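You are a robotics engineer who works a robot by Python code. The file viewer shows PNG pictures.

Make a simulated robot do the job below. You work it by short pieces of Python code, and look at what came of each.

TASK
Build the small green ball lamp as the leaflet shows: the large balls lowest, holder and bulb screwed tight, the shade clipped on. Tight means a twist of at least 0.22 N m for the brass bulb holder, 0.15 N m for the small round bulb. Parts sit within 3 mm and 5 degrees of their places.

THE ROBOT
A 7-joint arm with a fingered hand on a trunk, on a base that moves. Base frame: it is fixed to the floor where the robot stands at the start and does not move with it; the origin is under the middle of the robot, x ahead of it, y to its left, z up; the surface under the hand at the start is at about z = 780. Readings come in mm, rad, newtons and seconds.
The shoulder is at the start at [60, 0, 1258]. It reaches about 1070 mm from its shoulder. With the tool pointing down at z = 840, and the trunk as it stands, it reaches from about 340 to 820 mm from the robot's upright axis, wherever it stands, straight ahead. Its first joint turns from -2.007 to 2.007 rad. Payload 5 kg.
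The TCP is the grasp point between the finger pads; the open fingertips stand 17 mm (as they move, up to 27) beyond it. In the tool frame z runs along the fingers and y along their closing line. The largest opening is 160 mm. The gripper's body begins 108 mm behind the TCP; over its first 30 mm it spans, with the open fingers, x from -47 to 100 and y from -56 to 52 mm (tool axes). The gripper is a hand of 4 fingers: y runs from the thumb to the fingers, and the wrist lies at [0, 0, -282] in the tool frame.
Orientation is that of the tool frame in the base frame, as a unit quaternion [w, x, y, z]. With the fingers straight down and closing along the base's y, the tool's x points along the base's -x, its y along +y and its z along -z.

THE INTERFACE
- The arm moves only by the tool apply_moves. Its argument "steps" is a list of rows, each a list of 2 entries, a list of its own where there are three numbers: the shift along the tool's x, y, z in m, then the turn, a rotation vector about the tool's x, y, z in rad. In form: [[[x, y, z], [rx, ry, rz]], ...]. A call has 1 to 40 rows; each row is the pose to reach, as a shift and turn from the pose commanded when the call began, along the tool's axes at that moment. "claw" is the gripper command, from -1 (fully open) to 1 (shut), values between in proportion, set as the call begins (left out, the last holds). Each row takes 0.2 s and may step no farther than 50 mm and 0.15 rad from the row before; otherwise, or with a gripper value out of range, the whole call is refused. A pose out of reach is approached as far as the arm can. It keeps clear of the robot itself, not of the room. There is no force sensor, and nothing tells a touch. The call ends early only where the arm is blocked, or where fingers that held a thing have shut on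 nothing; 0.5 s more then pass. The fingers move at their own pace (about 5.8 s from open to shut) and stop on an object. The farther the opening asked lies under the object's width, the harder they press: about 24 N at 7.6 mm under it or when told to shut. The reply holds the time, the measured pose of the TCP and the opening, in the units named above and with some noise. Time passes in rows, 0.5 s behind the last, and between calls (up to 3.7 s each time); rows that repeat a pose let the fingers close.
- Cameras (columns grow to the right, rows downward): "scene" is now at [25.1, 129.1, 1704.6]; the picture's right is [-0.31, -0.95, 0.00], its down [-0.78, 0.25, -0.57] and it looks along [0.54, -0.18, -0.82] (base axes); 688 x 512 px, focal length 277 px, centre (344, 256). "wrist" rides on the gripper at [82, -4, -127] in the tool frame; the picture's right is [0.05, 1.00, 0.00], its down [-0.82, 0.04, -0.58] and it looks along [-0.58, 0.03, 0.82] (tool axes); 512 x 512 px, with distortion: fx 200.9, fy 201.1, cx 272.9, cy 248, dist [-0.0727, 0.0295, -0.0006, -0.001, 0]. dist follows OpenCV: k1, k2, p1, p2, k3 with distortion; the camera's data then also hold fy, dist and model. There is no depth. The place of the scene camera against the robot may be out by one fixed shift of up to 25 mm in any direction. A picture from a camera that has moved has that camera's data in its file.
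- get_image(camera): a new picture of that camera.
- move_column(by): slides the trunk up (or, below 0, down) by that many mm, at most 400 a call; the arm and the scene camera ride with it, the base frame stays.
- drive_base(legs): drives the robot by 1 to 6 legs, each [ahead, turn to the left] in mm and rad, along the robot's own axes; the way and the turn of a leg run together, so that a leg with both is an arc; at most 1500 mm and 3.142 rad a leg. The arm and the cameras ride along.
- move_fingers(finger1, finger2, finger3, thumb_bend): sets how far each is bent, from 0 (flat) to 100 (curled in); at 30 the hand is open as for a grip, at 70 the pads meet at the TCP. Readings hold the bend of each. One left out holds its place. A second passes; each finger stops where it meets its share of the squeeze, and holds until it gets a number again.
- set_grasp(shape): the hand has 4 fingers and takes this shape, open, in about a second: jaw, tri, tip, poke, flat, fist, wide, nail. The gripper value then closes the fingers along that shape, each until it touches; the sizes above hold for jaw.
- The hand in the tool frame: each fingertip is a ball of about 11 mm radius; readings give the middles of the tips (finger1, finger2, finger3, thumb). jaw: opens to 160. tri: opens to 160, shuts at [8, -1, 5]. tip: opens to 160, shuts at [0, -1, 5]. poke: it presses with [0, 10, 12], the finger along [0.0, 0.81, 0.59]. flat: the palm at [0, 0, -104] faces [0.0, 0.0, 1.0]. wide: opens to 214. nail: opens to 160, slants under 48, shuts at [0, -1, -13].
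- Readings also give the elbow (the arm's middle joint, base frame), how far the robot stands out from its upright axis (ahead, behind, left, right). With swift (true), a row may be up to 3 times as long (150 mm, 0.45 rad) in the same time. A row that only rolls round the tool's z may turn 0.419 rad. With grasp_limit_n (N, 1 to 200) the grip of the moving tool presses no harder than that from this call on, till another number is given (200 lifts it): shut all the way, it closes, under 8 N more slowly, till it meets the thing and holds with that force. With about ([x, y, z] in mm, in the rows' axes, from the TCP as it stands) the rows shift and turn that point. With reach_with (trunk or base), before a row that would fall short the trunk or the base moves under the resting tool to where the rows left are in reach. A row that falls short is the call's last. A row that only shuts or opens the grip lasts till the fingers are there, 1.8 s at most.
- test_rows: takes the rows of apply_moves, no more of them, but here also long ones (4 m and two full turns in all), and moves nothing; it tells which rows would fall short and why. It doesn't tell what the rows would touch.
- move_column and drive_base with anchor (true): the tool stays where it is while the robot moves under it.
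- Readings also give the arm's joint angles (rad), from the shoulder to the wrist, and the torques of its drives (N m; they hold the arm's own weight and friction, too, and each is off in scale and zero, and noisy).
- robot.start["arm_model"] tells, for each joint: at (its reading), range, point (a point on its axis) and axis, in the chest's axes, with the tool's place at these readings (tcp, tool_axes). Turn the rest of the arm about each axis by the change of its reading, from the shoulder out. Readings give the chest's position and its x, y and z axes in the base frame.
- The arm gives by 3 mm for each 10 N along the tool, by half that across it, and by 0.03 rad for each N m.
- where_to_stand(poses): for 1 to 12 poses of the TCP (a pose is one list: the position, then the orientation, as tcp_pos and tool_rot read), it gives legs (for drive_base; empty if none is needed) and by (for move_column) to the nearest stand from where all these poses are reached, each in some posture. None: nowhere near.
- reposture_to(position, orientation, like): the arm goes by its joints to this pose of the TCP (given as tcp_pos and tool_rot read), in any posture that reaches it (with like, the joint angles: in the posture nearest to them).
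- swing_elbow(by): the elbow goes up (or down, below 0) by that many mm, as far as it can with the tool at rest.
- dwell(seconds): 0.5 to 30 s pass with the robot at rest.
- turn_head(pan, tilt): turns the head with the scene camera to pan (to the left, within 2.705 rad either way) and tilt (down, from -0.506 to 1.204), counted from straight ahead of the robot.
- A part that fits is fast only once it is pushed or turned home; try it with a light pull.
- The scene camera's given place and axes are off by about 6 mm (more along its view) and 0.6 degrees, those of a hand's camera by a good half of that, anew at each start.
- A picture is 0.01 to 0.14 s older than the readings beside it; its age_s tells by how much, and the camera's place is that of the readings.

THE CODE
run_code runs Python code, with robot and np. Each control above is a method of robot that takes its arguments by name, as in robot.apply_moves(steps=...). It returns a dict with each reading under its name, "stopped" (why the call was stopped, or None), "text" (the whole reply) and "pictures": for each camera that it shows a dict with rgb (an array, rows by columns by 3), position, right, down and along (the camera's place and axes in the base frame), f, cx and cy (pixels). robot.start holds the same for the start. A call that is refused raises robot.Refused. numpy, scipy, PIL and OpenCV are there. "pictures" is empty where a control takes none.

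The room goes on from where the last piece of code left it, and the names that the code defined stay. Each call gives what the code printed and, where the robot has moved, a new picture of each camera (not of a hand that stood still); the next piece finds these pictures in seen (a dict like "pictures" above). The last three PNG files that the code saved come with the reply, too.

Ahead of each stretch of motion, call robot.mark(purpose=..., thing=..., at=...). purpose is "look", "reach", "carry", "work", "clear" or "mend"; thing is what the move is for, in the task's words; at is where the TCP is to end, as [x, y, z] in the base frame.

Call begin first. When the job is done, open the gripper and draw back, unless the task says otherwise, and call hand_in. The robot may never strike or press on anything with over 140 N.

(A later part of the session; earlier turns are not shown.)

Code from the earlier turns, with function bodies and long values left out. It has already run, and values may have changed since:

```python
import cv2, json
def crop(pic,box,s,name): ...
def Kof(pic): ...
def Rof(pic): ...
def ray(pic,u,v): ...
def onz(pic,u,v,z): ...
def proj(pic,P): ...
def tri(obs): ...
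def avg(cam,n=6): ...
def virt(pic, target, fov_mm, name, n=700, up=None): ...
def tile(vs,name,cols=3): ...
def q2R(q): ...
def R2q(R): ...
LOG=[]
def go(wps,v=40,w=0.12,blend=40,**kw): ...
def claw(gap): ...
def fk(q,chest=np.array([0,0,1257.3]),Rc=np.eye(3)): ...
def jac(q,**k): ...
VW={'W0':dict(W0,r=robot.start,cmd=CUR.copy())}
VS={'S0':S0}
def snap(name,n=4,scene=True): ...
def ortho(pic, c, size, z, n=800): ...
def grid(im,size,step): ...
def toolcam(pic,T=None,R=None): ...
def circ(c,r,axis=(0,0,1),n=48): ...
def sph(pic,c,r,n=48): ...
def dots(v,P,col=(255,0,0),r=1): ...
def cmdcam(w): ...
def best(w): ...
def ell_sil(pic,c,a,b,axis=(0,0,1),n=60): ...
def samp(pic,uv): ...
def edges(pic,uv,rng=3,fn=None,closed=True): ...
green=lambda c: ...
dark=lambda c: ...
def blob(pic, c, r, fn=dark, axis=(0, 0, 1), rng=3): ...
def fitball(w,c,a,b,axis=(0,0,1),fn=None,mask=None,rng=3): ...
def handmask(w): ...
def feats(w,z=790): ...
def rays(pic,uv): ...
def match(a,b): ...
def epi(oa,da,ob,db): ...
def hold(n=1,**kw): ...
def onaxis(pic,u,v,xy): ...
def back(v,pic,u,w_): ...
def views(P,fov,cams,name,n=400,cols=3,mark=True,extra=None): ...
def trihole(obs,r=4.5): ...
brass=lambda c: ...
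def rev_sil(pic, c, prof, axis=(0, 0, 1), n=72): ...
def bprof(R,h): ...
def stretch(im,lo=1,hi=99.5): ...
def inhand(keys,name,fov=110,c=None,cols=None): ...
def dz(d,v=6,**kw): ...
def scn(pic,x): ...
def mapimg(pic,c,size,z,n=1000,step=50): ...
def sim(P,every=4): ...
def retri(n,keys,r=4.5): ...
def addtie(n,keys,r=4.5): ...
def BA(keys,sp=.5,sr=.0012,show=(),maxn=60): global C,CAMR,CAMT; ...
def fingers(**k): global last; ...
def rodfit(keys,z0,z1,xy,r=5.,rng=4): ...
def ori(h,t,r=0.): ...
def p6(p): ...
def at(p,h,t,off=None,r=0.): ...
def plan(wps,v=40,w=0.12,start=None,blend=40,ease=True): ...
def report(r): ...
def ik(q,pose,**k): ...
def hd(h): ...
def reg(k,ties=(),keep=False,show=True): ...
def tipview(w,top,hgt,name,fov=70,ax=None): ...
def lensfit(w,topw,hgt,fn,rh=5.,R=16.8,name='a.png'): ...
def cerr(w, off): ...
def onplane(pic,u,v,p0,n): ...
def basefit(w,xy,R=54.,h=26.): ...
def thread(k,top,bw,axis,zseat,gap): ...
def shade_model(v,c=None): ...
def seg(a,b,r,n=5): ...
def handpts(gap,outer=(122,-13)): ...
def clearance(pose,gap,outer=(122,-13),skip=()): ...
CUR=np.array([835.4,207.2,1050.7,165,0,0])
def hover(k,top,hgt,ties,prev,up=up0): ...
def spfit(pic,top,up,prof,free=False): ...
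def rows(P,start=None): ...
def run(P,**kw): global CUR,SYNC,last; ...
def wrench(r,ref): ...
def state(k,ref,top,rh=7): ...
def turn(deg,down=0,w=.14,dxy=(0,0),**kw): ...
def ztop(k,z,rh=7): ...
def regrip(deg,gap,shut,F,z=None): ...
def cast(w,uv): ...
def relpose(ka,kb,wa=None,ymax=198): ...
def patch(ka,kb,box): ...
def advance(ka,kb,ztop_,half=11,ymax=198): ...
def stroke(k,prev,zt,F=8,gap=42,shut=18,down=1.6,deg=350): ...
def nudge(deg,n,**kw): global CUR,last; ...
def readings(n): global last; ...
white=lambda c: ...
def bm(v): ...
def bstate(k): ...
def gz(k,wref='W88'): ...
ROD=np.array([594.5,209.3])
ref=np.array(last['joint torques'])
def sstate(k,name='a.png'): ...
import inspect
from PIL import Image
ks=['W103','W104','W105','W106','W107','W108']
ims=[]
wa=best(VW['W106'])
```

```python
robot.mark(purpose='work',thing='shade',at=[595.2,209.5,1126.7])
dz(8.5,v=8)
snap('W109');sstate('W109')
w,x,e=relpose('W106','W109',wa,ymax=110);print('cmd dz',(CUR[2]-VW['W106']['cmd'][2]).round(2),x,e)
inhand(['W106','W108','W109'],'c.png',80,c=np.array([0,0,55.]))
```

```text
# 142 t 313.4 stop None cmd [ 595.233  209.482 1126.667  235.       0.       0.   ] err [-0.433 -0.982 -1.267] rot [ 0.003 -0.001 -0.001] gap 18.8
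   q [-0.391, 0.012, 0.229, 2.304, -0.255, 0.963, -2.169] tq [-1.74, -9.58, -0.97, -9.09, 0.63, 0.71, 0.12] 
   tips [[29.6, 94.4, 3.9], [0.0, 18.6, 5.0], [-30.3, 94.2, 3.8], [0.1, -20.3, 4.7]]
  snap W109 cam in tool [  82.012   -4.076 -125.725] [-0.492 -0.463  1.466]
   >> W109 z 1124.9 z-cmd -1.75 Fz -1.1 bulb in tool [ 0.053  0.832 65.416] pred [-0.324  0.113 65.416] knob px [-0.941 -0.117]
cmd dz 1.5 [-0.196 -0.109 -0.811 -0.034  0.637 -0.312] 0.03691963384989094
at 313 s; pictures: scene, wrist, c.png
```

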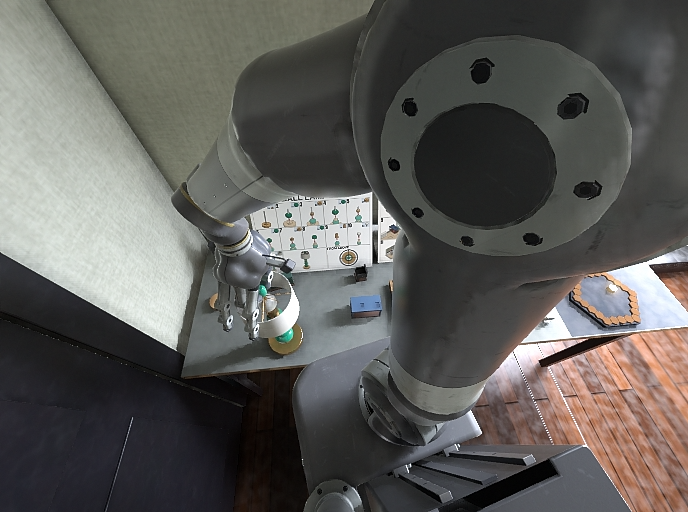

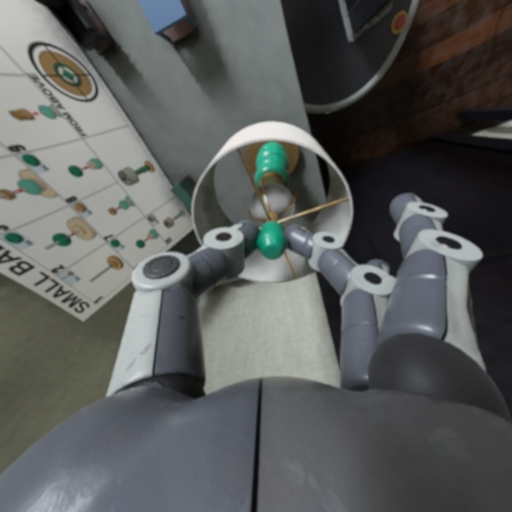

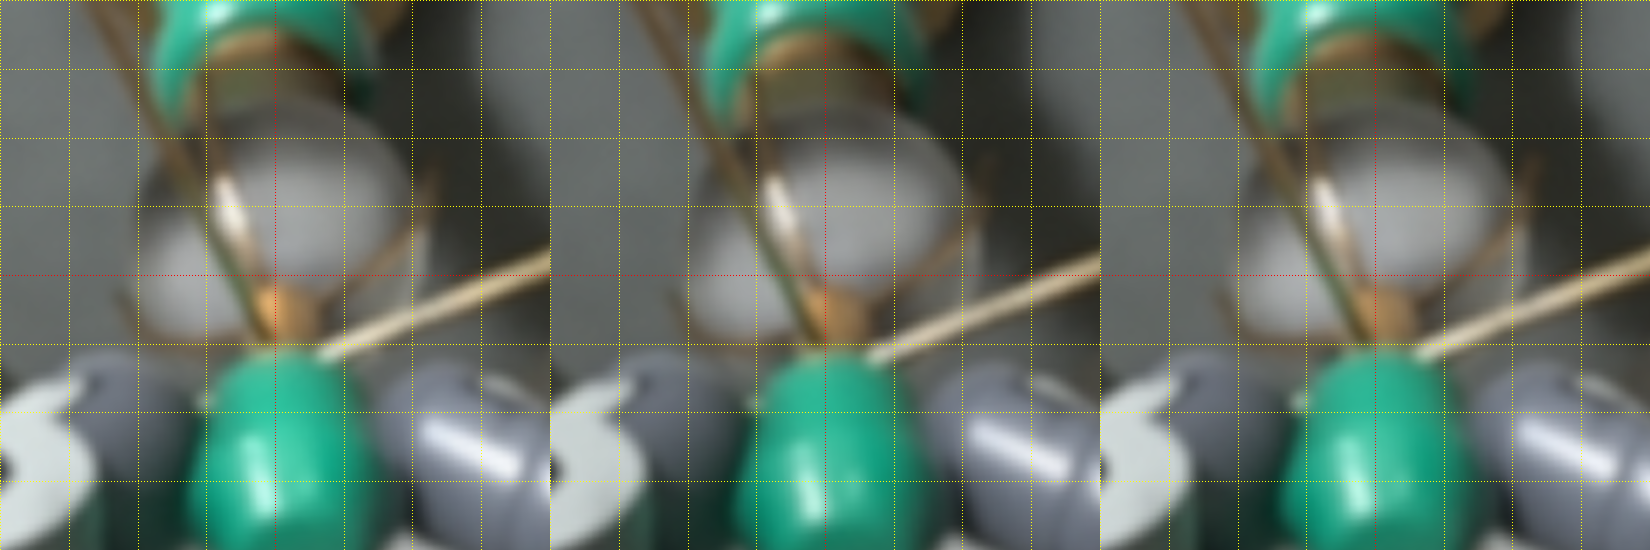

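```python
out=[]
for i in range(1,len(LOG)):
    r=LOG[i]['r'];c=LOG[i]['cmd'];d=c[2]-LOG[i-1]['cmd'][2]
    p,R,_,_=fk(r['joint angles'],np.array(r['chest position']),np.array(r['chest axes']).T)
    e=(p[2]+r['tcp_pos'][2])/2-c[2]
    out.append((i,c[2],d,e))
    if i>=60: print(i,'cmd',c[:4].round(1),'dz %.1f'%d,'err %.1f'%e,'gap',r['finger_gap'],'Fz %.1f'%wrench(r,ref) if i>130 else '')
r=robot.get_image(camera='wrist');print(r.keys());print(r['text'][:600])
```

```text
60 cmd [ 595.4  207.6 1029.3  245. ] dz 229.4 err -0.5 gap 42.2 
61 cmd [ 596.6  208.4 1008.4  245. ] dz -20.9 err -0.7 gap 42.1 
62 cmd [596.6 208.4 973.9 245. ] dz -34.5 err 0.8 gap 42.1 
63 cmd [596.6 208.4 973.9 245. ] dz 0.0 err -0.7 gap 60.4 
64 cmd [735.2 271.5 867.  245. ] dz -106.9 err -0.5 gap 50.6 
65 cmd [735.9 271.3 819.5 260. ] dz -47.5 err -0.9 gap 44.4 
66 cmd [735.9 271.3 819.5 260. ] dz 0.0 err -1.3 gap 26.6 
67 cmd [ 596.5  207.8 1055.1  278. ] dz 235.6 err -0.3 gap 26.5 
68 cmd [ 596.6  207.2 1038.1  278. ] dz -17.0 err 0.2 gap 26.5 
69 cmd [ 596.6  207.2 1034.1  278. ] dz -4.0 err -0.4 gap 26.5 
70 cmd [ 596.6  207.2 1031.6  278. ] dz -2.5 err -0.3 gap 26.5 
71 cmd [ 596.6  207.2 1029.1  278. ] dz -2.5 err 0.1 gap 26.5 
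72 cmd [ 596.6  207.2 1026.6  278. ] dz -2.5 err 1.4 gap 26.6 
73 cmd [ 597.1  207.2 1025.6  118. ] dz -1.0 err 1.6 gap 26.5 
74 cmd [ 597.4  207.2 1025.   -72. ] dz -0.6 err 1.6 gap 26.5 
75 cmd [ 597.4  207.2 1026.5  278. ] dz 1.5 err -0.6 gap 42.4 
76 cmd [ 597.4  207.2 1026.5  278. ] dz 0.0 err -1.0 gap 25.5 
77 cmd [ 597.4  207.2 1024.3  -72. ] dz -2.2 err -1.4 gap 25.9 
78 cmd [ 597.4  207.2 1024.8  278. ] dz 0.5 err 0.2 gap 42.4 
79 cmd [ 597.4  207.2 1024.8  278. ] dz 0.0 err 0.1 gap 27.2 
80 cmd [ 597.4  207.2 1022.8  -72. ] dz -2.0 err 0.1 gap 25.8 
81 cmd [ 597.4  207.2 1022.8  278. ] dz 0.0 err -0.1 gap 43.3 
82 cmd [ 597.4  207.2 1022.8  278. ] dz 0.0 err 0.7 gap 26.3 
83 cmd [ 597.4  207.2 1021.2  -72. ] dz -1.6 err 0.5 gap 25.3 
84 cmd [ 597.4  207.2 1021.2  278. ] dz 0.0 err -0.6 gap 42.6 
85 cmd [ 597.4  207.2 1021.2  278. ] dz 0.0 err -1.1 gap 26.6 
86 cmd [ 597.4  207.2 1019.8  -72. ] dz -1.4 err 0.4 gap 25.6 
87 cmd [ 597.4  207.2 1019.8  -77. ] dz 0.0 err 0.2 gap 24.1 
88 cmd [ 597.4  207.2 1019.8  -82. ] dz 0.0 err 0.7 gap 24.1 
89 cmd [ 597.4  207.2 1019.8  -87. ] dz 0.0 err 0.5 gap 24.1 
90 cmd [ 597.4  207.2 1019.8  -92. ] dz 0.0 err 0.5 gap 24.2 
91 cmd [ 597.4  207.2 1019.8  -97. ] dz 0.0 err -0.7 gap 23.8 
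92 cmd [ 597.4  207.2 1019.8  203. ] dz 0.0 err -0.7 gap 44.3 
93 cmd [ 596.2  208.8 1021.3  203. ] dz 1.5 err -1.3 gap 24.0 
94 cmd [ 596.2  208.8 1015.8  203. ] dz -5.5 err 3.1 gap 24.1 
95 cmd [ 596.2  208.8 1015.8  199. ] dz 0.0 err 2.9 gap 24.1 
96 cmd [ 596.2  208.8 1015.8  195. ] dz 0.0 err 2.4 gap 24.1 
97 cmd [ 596.2  208.8 1015.8  191. ] dz 0.0 err 2.3 gap 24.1 
98 cmd [ 596.2  208.8 1015.8  187. ] dz 0.0 err 2.4 gap 24.1 
99 cmd [ 596.2  208.8 1015.8  183. ] dz 0.0 err 2.4 gap 24.2 
100 cmd [ 596.2  208.8 1015.8  179. ] dz 0.0 err 2.4 gap 24.7 
101 cmd [ 596.2  208.8 1015.8  175. ] dz 0.0 err 2.5 gap 24.7 
102 cmd [ 596.2  208.8 1015.8  171. ] dz 0.0 err 2.2 gap 24.7 
103 cmd [ 596.2  208.8 1018.8  171. ] dz 3.0 err 0.1 gap 46.4 
104 cmd [791.4 408.5 888.5 265. ] dz -130.3 err -0.1 gap 65.5 
105 cmd [791.7 408.8 833.6 272. ] dz -54.9 err -0.2 gap 65.5 
106 cmd [791.7 408.8 833.6 272. ] dz 0.0 err -0.5 gap 42.0 
107 cmd [791.7 408.8 878.6 272. ] dz 45.0 err 0.7 gap 41.4 
108 cmd [ 596.5  209.  1104.7  274. ] dz 226.1 err -0.3 gap 41.3 
109 cmd [ 595.3  209.8 1084.7  274. ] dz -20.0 err 1.1 gap 41.3 
110 cmd [ 595.3  209.8 1078.7  274. ] dz -6.0 err 0.9 gap 41.3 
111 cmd [ 595.3  209.8 1075.7  274. ] dz -3.0 err -0.2 gap 41.3 
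112 cmd [ 595.3  209.8 1072.7  274. ] dz -3.0 err -0.0 gap 41.5 
113 cmd [ 595.3  209.8 1070.7  274. ] dz -2.0 err 1.6 gap 41.1 
114 cmd [ 595.3  209.8 1068.9  -56. ] dz -1.8 err 0.2 gap 41.1 
115 cmd [ 595.3  209.8 1069.2  274. ] dz 0.3 err -0.3 gap 57.8 
116 cmd [ 595.3  209.8 1069.2  274. ] dz 0.0 err -0.0 gap 40.8 
117 cmd [ 595.3  209.8 1066.8  -36. ] dz -2.4 err -0.7 gap 41.3 
118 cmd [ 595.3  209.8 1066.8  274. ] dz 0.0 err -0.9 gap 56.9 
119 cmd [ 595.3  209.8 1066.8  274. ] dz 0.0 err -1.3 gap 40.9 
120 cmd [ 595.3  209.8 1064.6  -36. ] dz -2.2 err -1.6 gap 40.3 
121 cmd [ 595.3  209.8 1065.4  274. ] dz 0.8 err -1.1 gap 56.8 
122 cmd [ 595.3  209.8 1065.4  274. ] dz 0.0 err -1.1 gap 40.5 
123 cmd [ 595.3  209.8 1064.7  171. ] dz -0.7 err -1.3 gap 39.5 
124 cmd [ 595.3  209.8 1064.    68. ] dz -0.7 err -1.3 gap 39.0 
125 cmd [ 595.3  209.8 1063.3  -35. ] dz -0.7 err -2.0 gap 39.0 
126 cmd [ 594.9  209.4 1063.8  215. ] dz 0.5 err -2.1 gap 55.9 
127 cmd [ 594.9  209.4 1063.8  215. ] dz 0.0 err -2.3 gap 39.9 
128 cmd [ 594.9  209.4 1061.8  215. ] dz -2.0 err -0.6 gap 39.9 
129 cmd [ 594.9  209.4 1061.8  211. ] dz 0.0 err 0.0 gap 39.9 
130 cmd [ 594.9  209.4 1061.8  207. ] dz 0.0 err -0.4 gap 40.0 
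131 cmd [ 594.9  209.4 1063.3  207. ] dz 1.5 err -1.1 gap 59.1 Fz 1.2
132 cmd [952.4 349.5 947.  243. ] dz -116.3 err 0.7 gap 52.6 Fz -18.3
133 cmd [952.1 349.4 896.2 243. ] dz -50.8 err -0.9 gap 40.6 Fz -18.1
134 cmd [952.1 349.4 896.2 243. ] dz 0.0 err -0.4 gap 19.2 Fz -17.6
135 cmd [ 595.3  209.3 1217.   235. ] dz 320.8 err 0.5 gap 19.2 Fz -0.2
136 cmd [ 595.2  209.5 1150.2  235. ] dz -66.8 err -0.7 gap 19.2 Fz -0.0
137 cmd [ 595.2  209.5 1138.2  235. ] dz -12.0 err -1.1 gap 19.2 Fz 0.6
138 cmd [ 595.2  209.5 1130.2  235. ] dz -8.0 err 0.4 gap 19.2 Fz 1.4
139 cmd [ 595.2  209.5 1125.2  235. ] dz -5.0 err -0.0 gap 19.2 Fz 0.6
140 cmd [ 595.2  209.5 1121.2  235. ] dz -4.0 err 2.2 gap 19.0 Fz 6.2
141 cmd [ 595.2  209.5 1118.2  235. ] dz -3.0 err 5.2 gap 19.5 Fz 11.8
142 cmd [ 595.2  209.5 1126.7  235. ] dz 8.5 err -1.3 gap 18.8 Fz -1.1
dict_keys(['stopped', 'text', 'taken', 'pictures'])
taken
at 313 s; pictures: none, as the robot has not moved
```

```python
dz(1.5,v=6)
snap('W110');sstate('W110')
w,x,e=relpose('W106','W110',wa,ymax=110);print('cmd dz',(CUR[2]-VW['W106']['cmd'][2]).round(2),x,e)
for k in ['W107','W108','W109','W110']:
    print(k,'knob',patch('W106',k,(258,228,287,260)),'balls',patch('W106',k,(255,142,290,180)),'foot',patch('W106',k,(286,142,302,172)),'spoke',patch('W106',k,(295,195,340,218)))
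inhand(['W108','W109','W110'],'c.png',80,c=np.array([0,0,55.]))
```

```text
# 143 t 314.0 stop None cmd [ 595.233  209.482 1128.167  235.       0.       0.   ] err [-2.533 -0.882  0.233] rot [ 0.004 -0.003 -0.001] gap 18.9
   q [-0.393, 0.007, 0.229, 2.3, -0.257, 0.972, -2.171] tq [-0.67, -8.81, -2.36, -8.32, 0.06, 0.04, 0.07] 
   tips [[29.6, 94.4, 3.9], [0.0, 18.6, 5.0], [-30.3, 94.2, 3.8], [0.1, -20.3, 4.7]]
  snap W110 cam in tool [  80.089   -4.345 -126.759] [-0.493 -0.464  1.465]
   >> W110 z 1128.4 z-cmd 0.23 Fz 1.3 bulb in tool [-0.19   0.004 68.895] pred [-0.112 -1.223 68.895] knob px [-0.736 -0.031]
cmd dz 3.0 [-0.925  0.544  2.496  0.102 -0.29  -0.658] 0.047631867080781376
W107 knob [-0.093  0.29 ] balls [-0.079  0.121] foot [0.133 0.119] spoke [-0.083 -0.003]
W108 knob [-0.221  0.673] balls [0.236 0.073] foot [0.274 0.078] spoke [0.561 0.27 ]
W109 knob [-0.786 -0.11 ] balls [-0.16   0.301] foot [0.03  0.207] spoke [-0.292 -0.15 ]
W110 knob [-0.572 -0.074] balls [-0.492 -0.049] foot [-0.362  0.085] spoke [-0.68  -0.234]
at 314 s; pictures: scene, wrist, c.png
```

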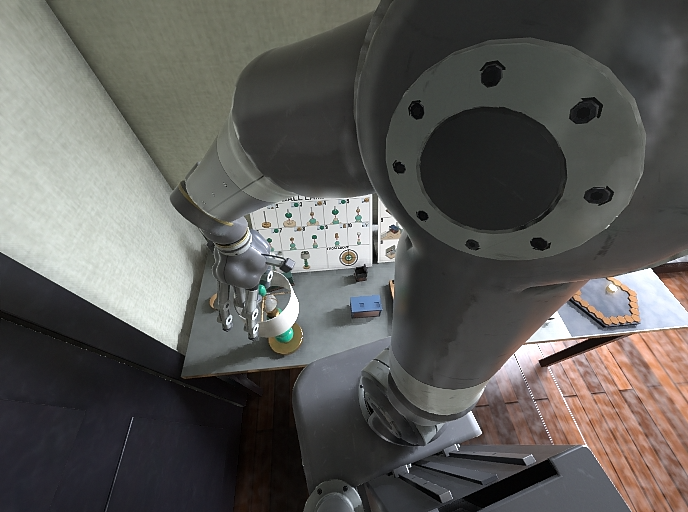

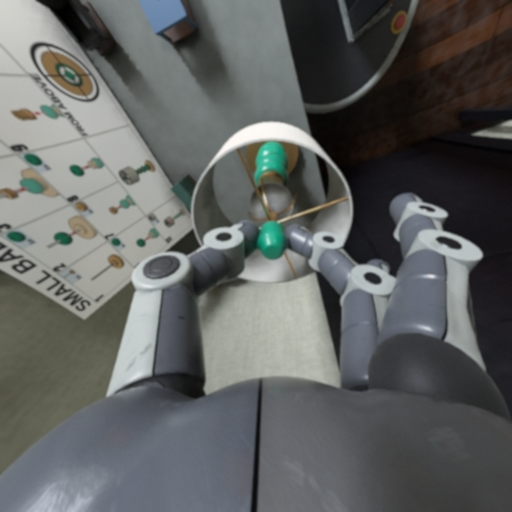

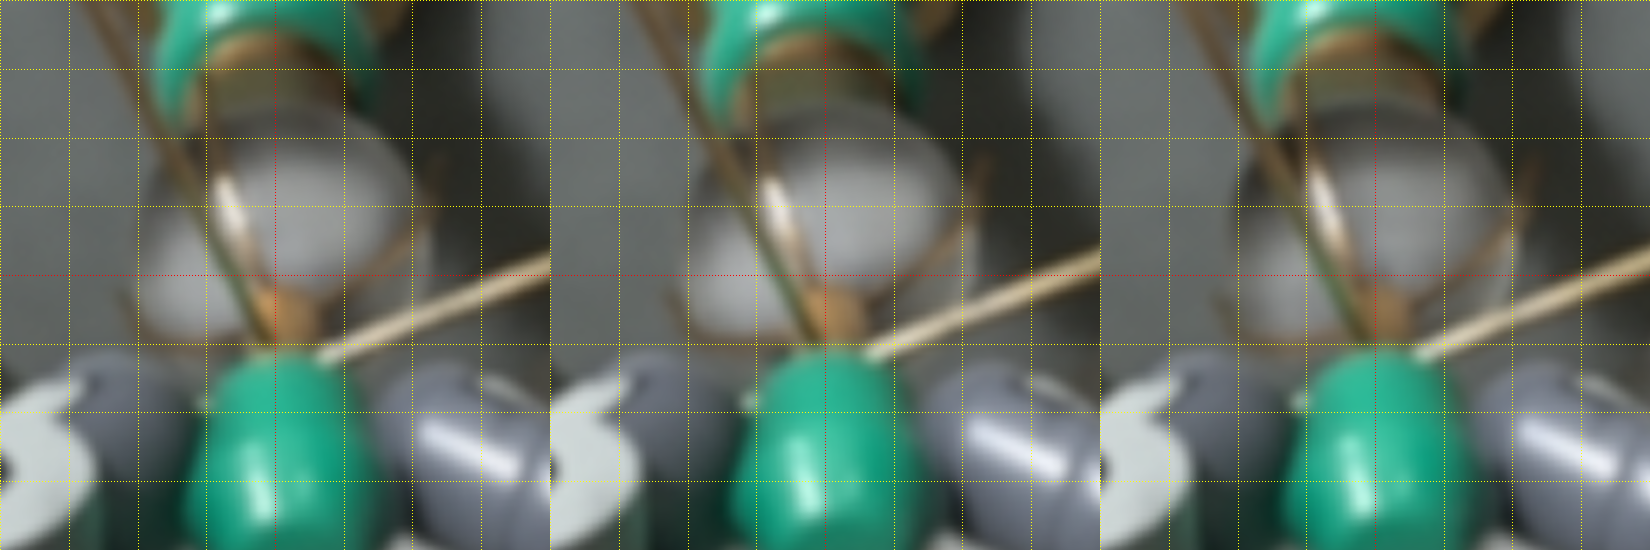

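```python
robot.mark(purpose='work',thing='shade',at=[595.2,209.5,1152])
dz(24,v=30)
snap('W111');sstate('W111')
for k in ['W103','W111']:
    print(k,'knob',patch('W103',k,(258,228,287,260)),'rim top',patch('W103',k,(245,116,300,145)),'rim right',patch('W103',k,(335,185,360,215)),'rim bot',patch('W103',k,(275,262,305,288)),'spoke',patch('W103',k,(295,195,340,218)))
inhand(['W103','W111'],'c.png',80,c=np.array([0,0,55.]))
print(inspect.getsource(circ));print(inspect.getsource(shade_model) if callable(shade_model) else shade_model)
```

```text
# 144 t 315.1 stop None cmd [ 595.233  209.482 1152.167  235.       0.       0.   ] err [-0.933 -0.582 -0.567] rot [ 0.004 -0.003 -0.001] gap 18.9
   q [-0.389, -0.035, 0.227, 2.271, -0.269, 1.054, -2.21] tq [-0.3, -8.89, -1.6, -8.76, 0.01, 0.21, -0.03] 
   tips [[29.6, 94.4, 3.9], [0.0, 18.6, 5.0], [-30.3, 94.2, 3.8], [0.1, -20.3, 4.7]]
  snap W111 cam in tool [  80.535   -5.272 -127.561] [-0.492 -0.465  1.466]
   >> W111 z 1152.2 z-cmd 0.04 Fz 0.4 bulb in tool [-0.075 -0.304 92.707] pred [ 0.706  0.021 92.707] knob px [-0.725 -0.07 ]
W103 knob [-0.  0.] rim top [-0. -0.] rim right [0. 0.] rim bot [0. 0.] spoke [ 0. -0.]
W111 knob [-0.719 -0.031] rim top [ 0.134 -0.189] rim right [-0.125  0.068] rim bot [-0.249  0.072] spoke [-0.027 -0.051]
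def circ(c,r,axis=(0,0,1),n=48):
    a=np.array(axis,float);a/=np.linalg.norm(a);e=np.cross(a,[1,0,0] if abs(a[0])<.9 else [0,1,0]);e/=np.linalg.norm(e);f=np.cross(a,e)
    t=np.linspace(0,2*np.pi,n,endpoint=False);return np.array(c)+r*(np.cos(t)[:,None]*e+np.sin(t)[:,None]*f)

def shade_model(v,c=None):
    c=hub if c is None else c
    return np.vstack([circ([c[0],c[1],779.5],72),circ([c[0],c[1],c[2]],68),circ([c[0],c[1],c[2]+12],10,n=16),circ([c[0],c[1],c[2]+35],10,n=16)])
at 315 s; pictures: scene, wrist, c.png
```

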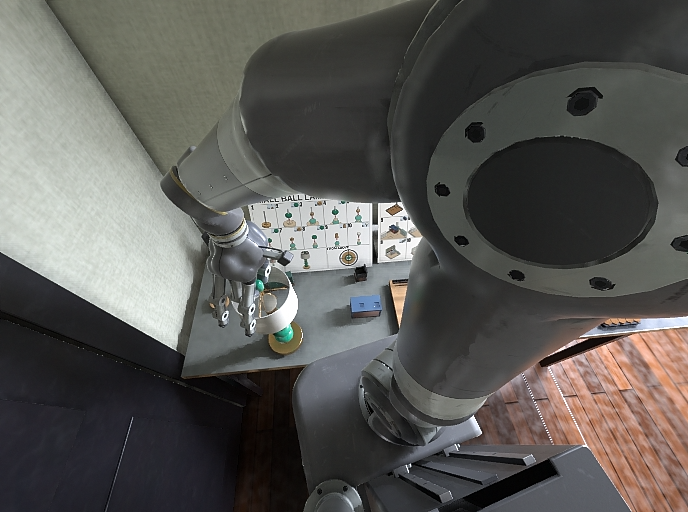

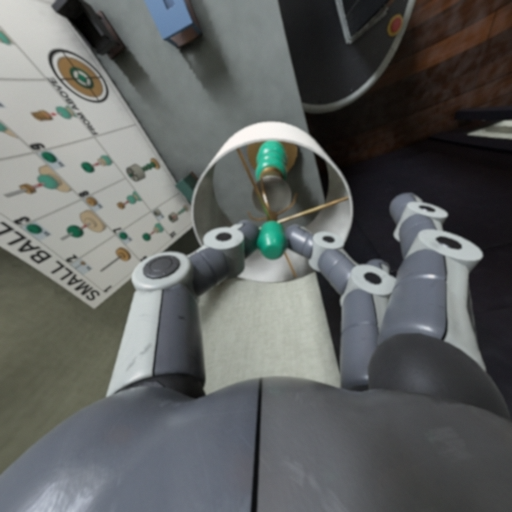

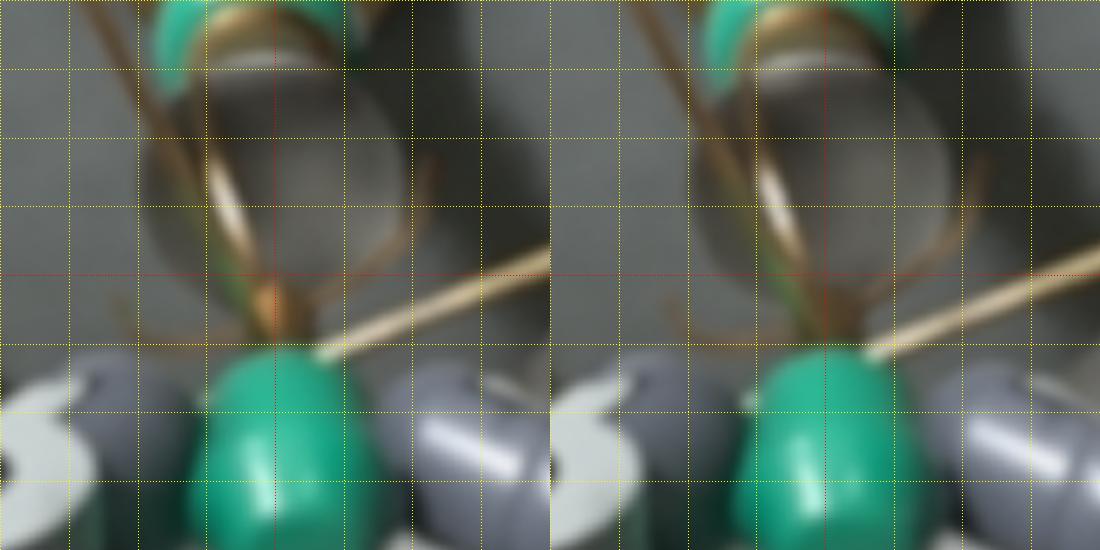

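```python
robot.mark(purpose='work',thing='shade',at=[595.2,209.5,1123])
zs=[1149.5,1145,1140,1135.5,1131.5,1128.5,1126,1124,1122.2,1120.6,1119.2,1118,1117.1,1116.5]
P=np.array([np.r_[CUR[:2],z,CUR[3:]] for z in zs]);run(P)
snap('W112');sstate('W112')
w,x,e=relpose('W106','W112',wa,ymax=110);print('cmd dz',(CUR[2]-VW['W106']['cmd'][2]).round(2),x,e)
for k in ['W107','W108','W109','W112']:
    print(k,'knob',patch('W106',k,(258,228,287,260)),'balls',patch('W106',k,(255,142,290,180)),'foot',patch('W106',k,(286,142,302,172)),'spoke',patch('W106',k,(295,195,340,218)))
inhand(['W108','W109','W112'],'c.png',80,c=np.array([0,0,55.]))
```

```text
# 145 t 318.1 stop None cmd [ 595.233  209.482 1116.5    235.       0.       0.   ] err [-0.633  0.318  5.8  ] rot [ 0.006 -0.003  0.   ] gap 19.8
   q [-0.391, 0.017, 0.23, 2.306, -0.255, 0.949, -2.161] tq [-2.1, -4.3, -0.51, -5.37, 0.65, 0.15, 0.01] 
   tips [[29.6, 94.4, 3.9], [0.0, 18.6, 5.0], [-30.3, 94.2, 3.8], [0.0, -19.5, 3.0]]
  snap W112 cam in tool [  81.226   -4.765 -128.689] [-0.49  -0.467  1.469]
   >> W112 z 1122.8 z-cmd 6.30 Fz 12.2 bulb in tool [ 0.584  1.186 63.293] pred [ 0.962  0.307 63.293] knob px [-0.722  0.93 ]
cmd dz -8.67 [-0.482 -0.254 -2.814  1.941 -3.765 -1.039] 0.03364351022567291
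W107 knob [-0.093  0.29 ] balls [-0.079  0.121] foot [0.133 0.119] spoke [-0.083 -0.003]
W108 knob [-0.221  0.673] balls [0.236 0.073] foot [0.274 0.078] spoke [0.561 0.27 ]
W109 knob [-0.786 -0.11 ] balls [-0.16   0.301] foot [0.03  0.207] spoke [-0.292 -0.15 ]
W112 knob [-0.599  0.965] balls [ 0.263 -0.11 ] foot [0.376 0.345] spoke [0.699 0.261]
at 318 s; pictures: scene, wrist, c.png
```

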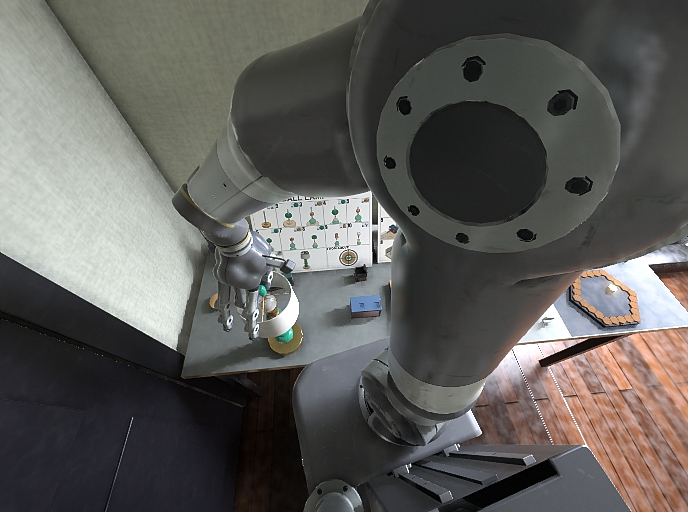

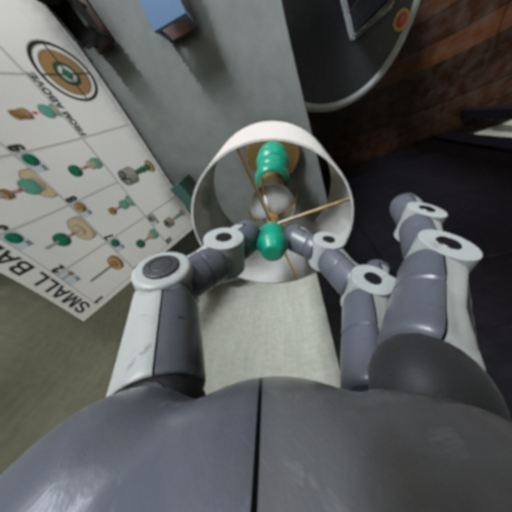

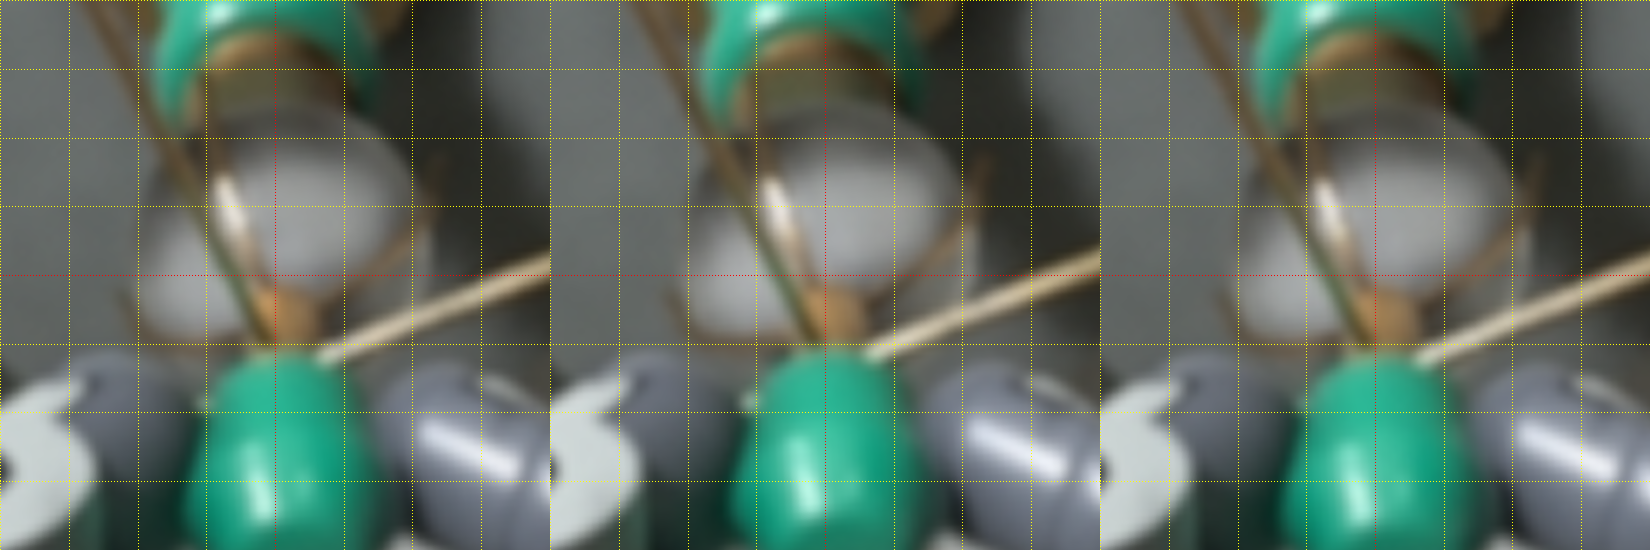

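```python
robot.mark(purpose='work',thing='shade',at=[595.2,209.5,1125.4])
zs=[1118,1120.2,1122.4,1124,1125,1125.4]
P=np.array([np.r_[CUR[:2],z,CUR[3:]] for z in zs]);run(P)
snap('W113');sstate('W113')
w,x,e=relpose('W106','W113',wa,ymax=110);print('cmd dz',(CUR[2]-VW['W106']['cmd'][2]).round(2),x,e)
for k in ['W107','W108','W109','W112','W113']:
    print(k,'knob',patch('W106',k,(258,228,287,260)),'balls',patch('W106',k,(255,142,290,180)),'foot',patch('W106',k,(286,142,302,172)),'spoke',patch('W106',k,(295,195,340,218)))
inhand(['W109','W112','W113'],'c.png',80,c=np.array([0,0,55.]))
```

```text
# 146 t 319.6 stop None cmd [ 595.233  209.482 1125.4    235.       0.       0.   ] err [-0.833 -1.782 -2.4  ] rot [0.004 0.002 0.   ] gap 19.3
   q [-0.389, 0.014, 0.23, 2.302, -0.255, 0.962, -2.169] tq [-0.07, -10.07, -1.17, -9.07, 0.24, 0.36, -0.03] 
   tips [[29.6, 94.4, 3.9], [0.0, 18.6, 5.0], [-30.3, 94.2, 3.8], [0.2, -20.6, 3.4]]
  snap W113 cam in tool [  78.95    -3.926 -128.861] [-0.492 -0.464  1.467]
   >> W113 z 1124.1 z-cmd -1.29 Fz -1.7 bulb in tool [ 0.16   0.584 64.614] pred [ 0.482  0.325 64.614] knob px [-1.153 -0.011]
cmd dz 0.23 [-0.282  0.06  -1.175  0.131  0.221 -0.209] 0.03141316304522945
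W107 knob [-0.093  0.29 ] balls [-0.079  0.121] foot [0.133 0.119] spoke [-0.083 -0.003]
W108 knob [-0.221  0.673] balls [0.236 0.073] foot [0.274 0.078] spoke [0.561 0.27 ]
W109 knob [-0.786 -0.11 ] balls [-0.16   0.301] foot [0.03  0.207] spoke [-0.292 -0.15 ]
W112 knob [-0.599  0.965] balls [ 0.263 -0.11 ] foot [0.376 0.345] spoke [0.699 0.261]
W113 knob [-1.04   0.045] balls [-0.218  0.197] foot [-0.006  0.234] spoke [-0.328 -0.215]
at 320 s; pictures: scene, wrist, c.png
```

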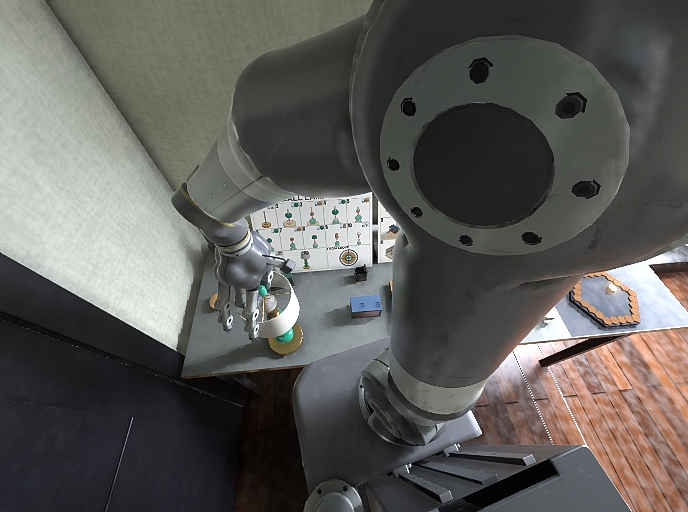

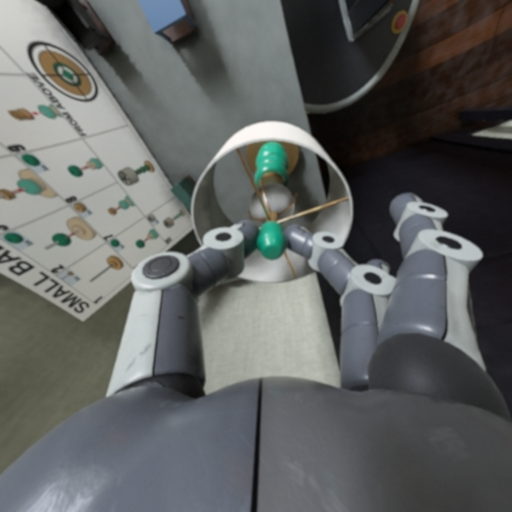

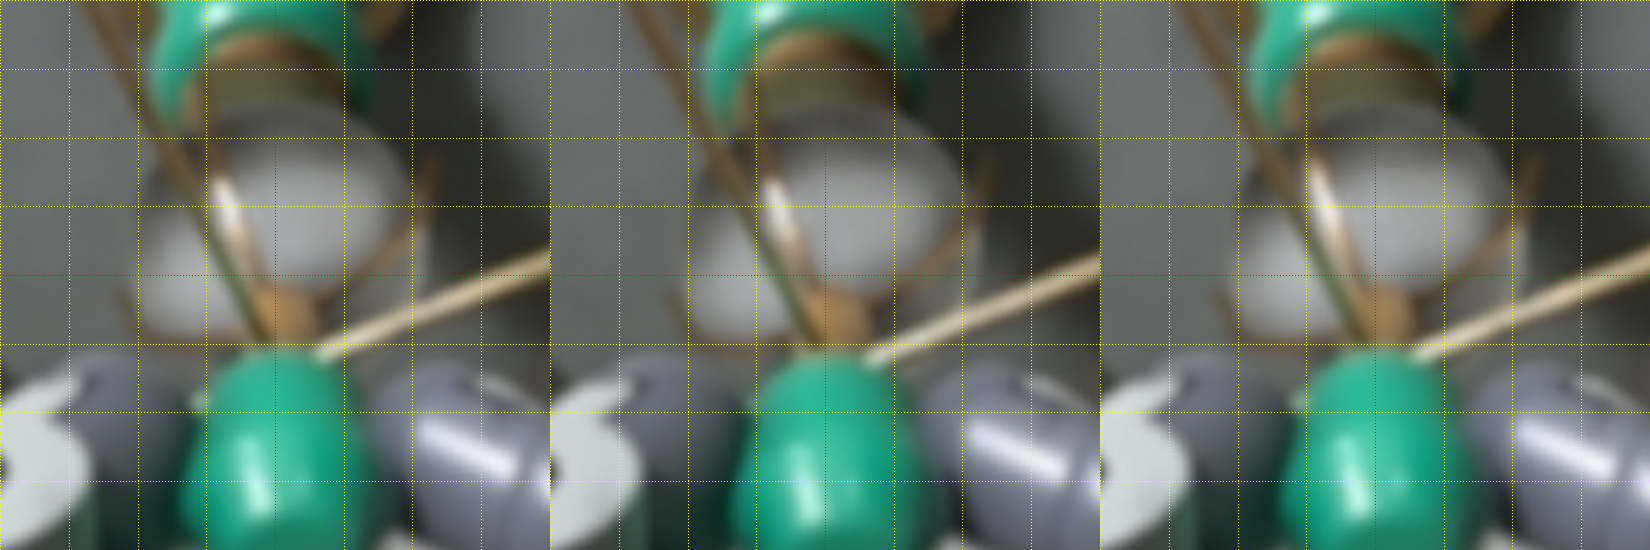

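```python
tc=toolcam(VW['W111'])
# spoke ends on the rim plane
for uv in [(348,198.5),(238.5,148),(295,277)]:
    p=onplane(tc,*uv,np.array([0,0,24.]),np.array([0,0,1.]));print(uv,p,np.hypot(*p[:2]),np.degrees(np.arctan2(p[1],p[0])))
def section(k,az,ext=40,z0=20,z1=100,s=7):
    tc=toolcam(VW[k]);e=np.array([np.cos(np.radians(az)),np.sin(np.radians(az)),0])
    rr,zz=np.meshgrid(np.arange(-ext,ext,1/s),np.arange(z0,z1,1/s))
    P=rr[...,None]*e+zz[...,None]*[0,0,1]+[.2,.2,0]
    uv=proj(tc,P.reshape(-1,3)).reshape(*rr.shape,2).astype(np.float32)-.5
    im=cv2.remap(tc['rgb'],uv[...,0],uv[...,1],cv2.INTER_CUBIC).astype(float)
    im=np.clip((im/255)**.7*300,0,255).astype(np.uint8)
    for z in range(z0,z1,10): im[(z-z0)*s,::4]=(255,255,0);cv2.putText(im,str(z),(2,(z-z0)*s+12),0,.45,(255,255,0))
    for r in range(-ext,ext,10): im[::4,(r+ext)*s]=(255,255,0)
    zb=best(VW[k])['t'][2]-1059.5
    for t in np.linspace(0,2*np.pi,60): cv2.circle(im,(int((ext+22.7*np.cos(t))*s),int((zb-z0+22.7*np.sin(t))*s)),1,(255,0,0))
    return im
p=onplane(tc,348,198.5,np.array([0,0,24.]),np.array([0,0,1.]));az=np.degrees(np.arctan2(p[1],p[0]))
tile([section(k,az) for k in['W102','W111','W113']]+[section(k,az-90) for k in['W102','W111','W113']],'c.png',3)
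```

```text
(348, 198.5) [27.391 59.075 24.   ] 65.11657597737502 65.12474291513975
(238.5, 148) [ 59.341 -25.57   24.   ] 64.61541506543252 -23.310894594663697
(295, 277) [-58.857  26.692  24.   ] 64.62612919644674 155.60558840349444
at 320 s; pictures: c.png
```

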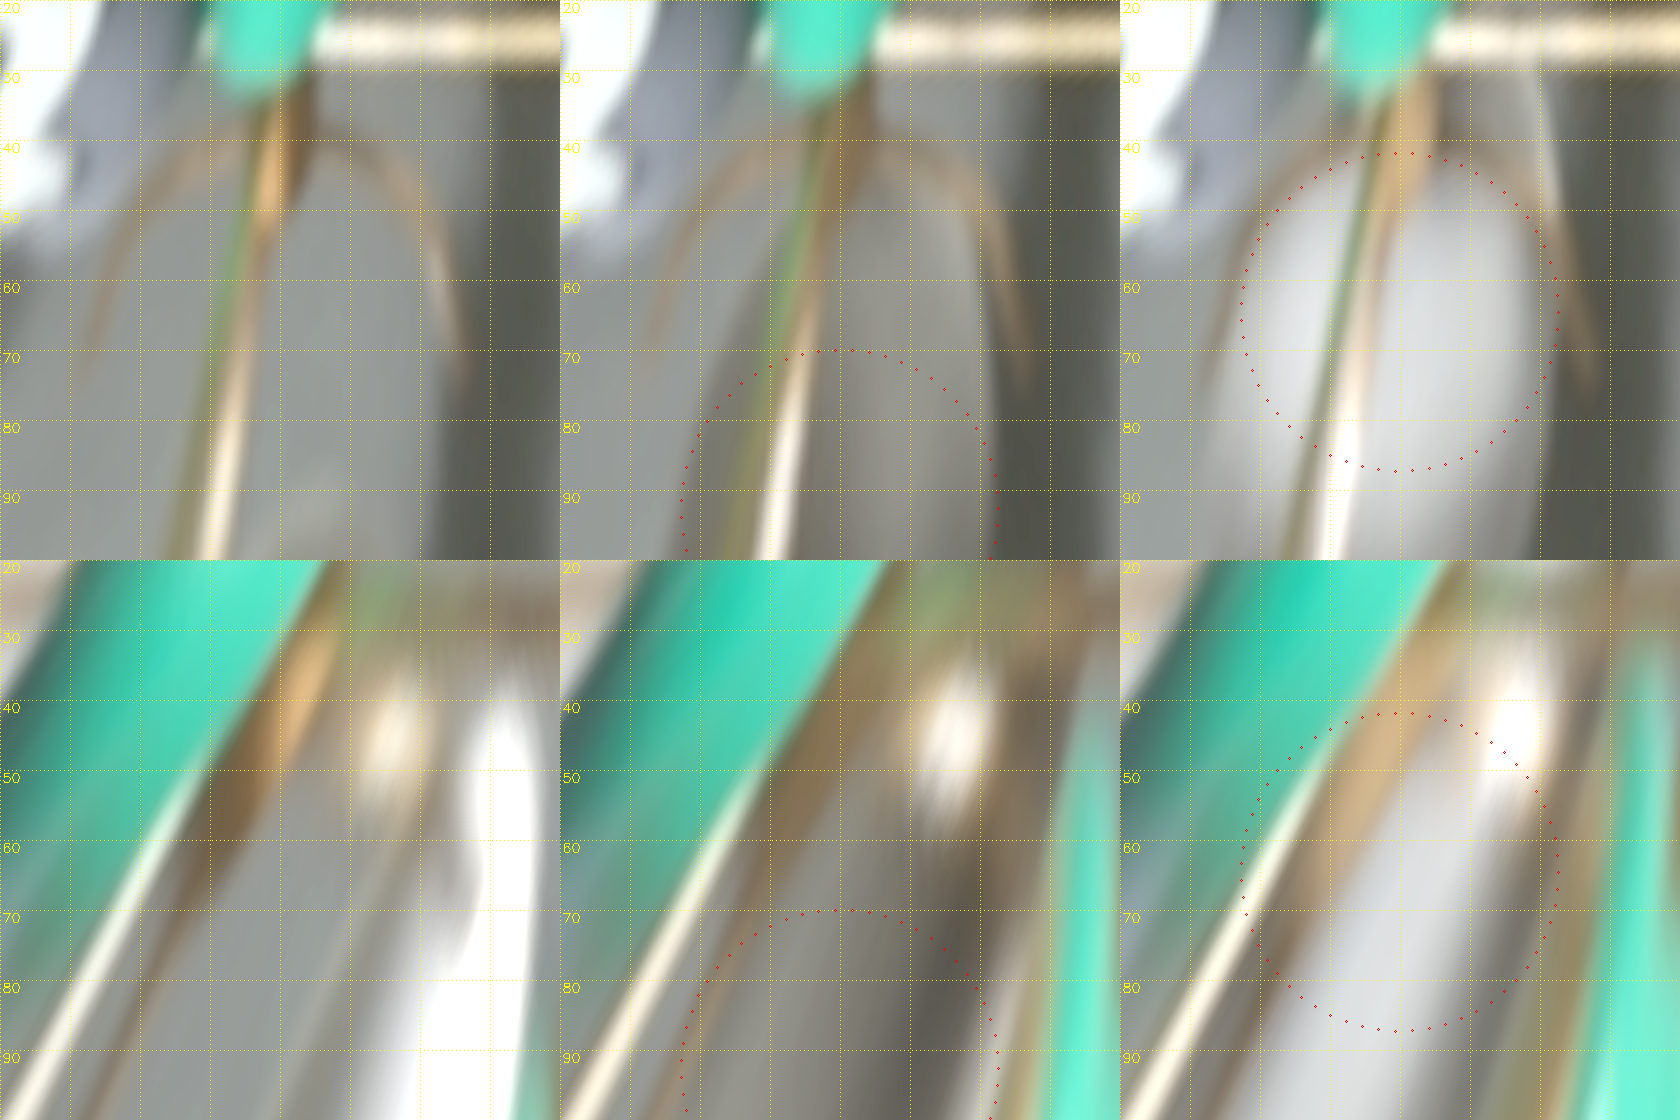

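```python
up1=np.r_[CUR[:2],1178,CUR[3:]];fin_=np.array([655,20,1215,235,0,0.])
Pt=plan([up1,np.r_[CUR[0]+8,CUR[1]-20,1205,CUR[3:]],fin_],110,.12)
print(len(Pt),robot.test_rows(steps=rows(Pt))['text'])
robot.mark(purpose='clear',thing='shade',at=list(up1[:3]))
zs=[1124.6,1124.2,1124.2,1125,1128,1135,1146,1159,1170,1178]
P=np.array([np.r_[CUR[:2],z,CUR[3:]] for z in zs]);run(P,claw=claw(46))
snap('W114')
w=best(VW['W114']);print(w['t'])
pts=np.vstack([circ([*ROD,1102],67.5),circ([*ROD,1122],10,n=12)])
v=virt(w,[*ROD,1090],220,'c.png',up=np.array([0,0,1.]))
```

```text
5 every row is in reach
fingertips at the last pose, as now bent (base frame): [[559.0, 50.0, 1211.0], [639.0, 30.0, 1210.0], [594.0, 98.0, 1211.0], [670.0, 8.0, 1212.0]]
# 147 t 322.9 stop None cmd [ 595.233  209.482 1178.     235.       0.       0.   ] err [-0.633  0.718 -0.7  ] rot [ 0.003 -0.001  0.   ] gap 47.3
   q [-0.386, -0.073, 0.225, 2.234, -0.288, 1.145, -2.246] tq [-1.47, -8.03, -1.3, -8.88, 0.05, 0.19, 0.11] 
   tips [[29.9, 123.8, -15.0], [0.2, 33.0, 5.1], [-30.2, 123.0, -13.5], [0.3, -36.2, 3.9]]
  snap W114 cam in tool [  81.451   -4.388 -127.024] [-0.493 -0.466  1.469]
[ 594.719  210.354 1177.517]
at 323 s; pictures: scene, wrist, c.png
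```

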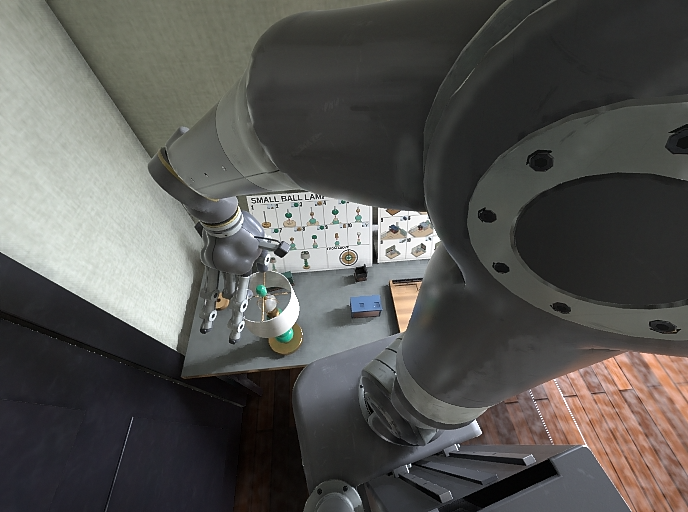

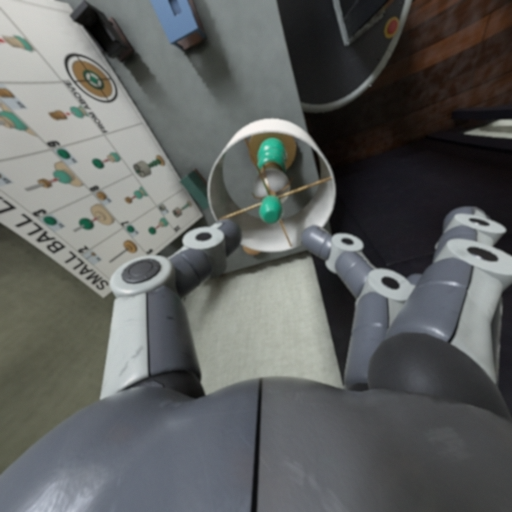

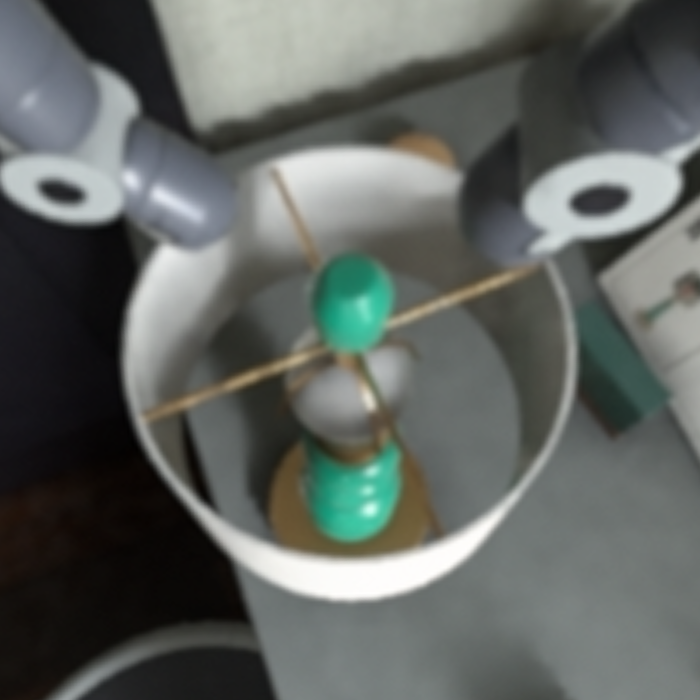

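```python
ims=[]
for k in ['W113','W114']:
    w=best(VW[k]);v=virt(w,[*ROD,1090],200,None,n=750,up=np.array([0,0,1.]))
    dots(v,circ([*ROD,1101.8],67.3,n=60));dots(v,circ([*ROD,1022],72,n=60),(0,0,255));dots(v,np.array([[*ROD,z] for z in (1083,1099,1122,1138)]),(255,255,0),2)
    dots(v,circ([*ROD,795],56,n=40),(255,0,255))
    ims.append(v['rgb'])
tile(ims,'c.png',2)
ims=[np.array(Image.fromarray(VS[k]['rgb'][255:365,205:315]).resize((660,660),Image.BICUBIC)) for k in['W113','W114']]
tile(ims,'b.png',2)
g=[VS[k]['rgb'][275:332,278:304,1].astype(np.float32) for k in('W113','W114')]
print('shade shift in scene px',cv2.findTransformECC(g[0],g[1],np.eye(2,3,dtype=np.float32),cv2.MOTION_TRANSLATION,(3,100,1e-6),None,1)[1][:,2])
g=[VS[k]['rgb'][260:325,340:386,1].astype(np.float32) for k in('W113','W114')]
print('table shift in scene px',cv2.findTransformECC(g[0],g[1],np.eye(2,3,dtype=np.float32),cv2.MOTION_TRANSLATION,(3,100,1e-6),None,1)[1][:,2])
```

```text
shade shift in scene px [-0.033 -0.179]
table shift in scene px [-0.074 -0.04 ]
at 323 s; pictures: c.png, b.png
```

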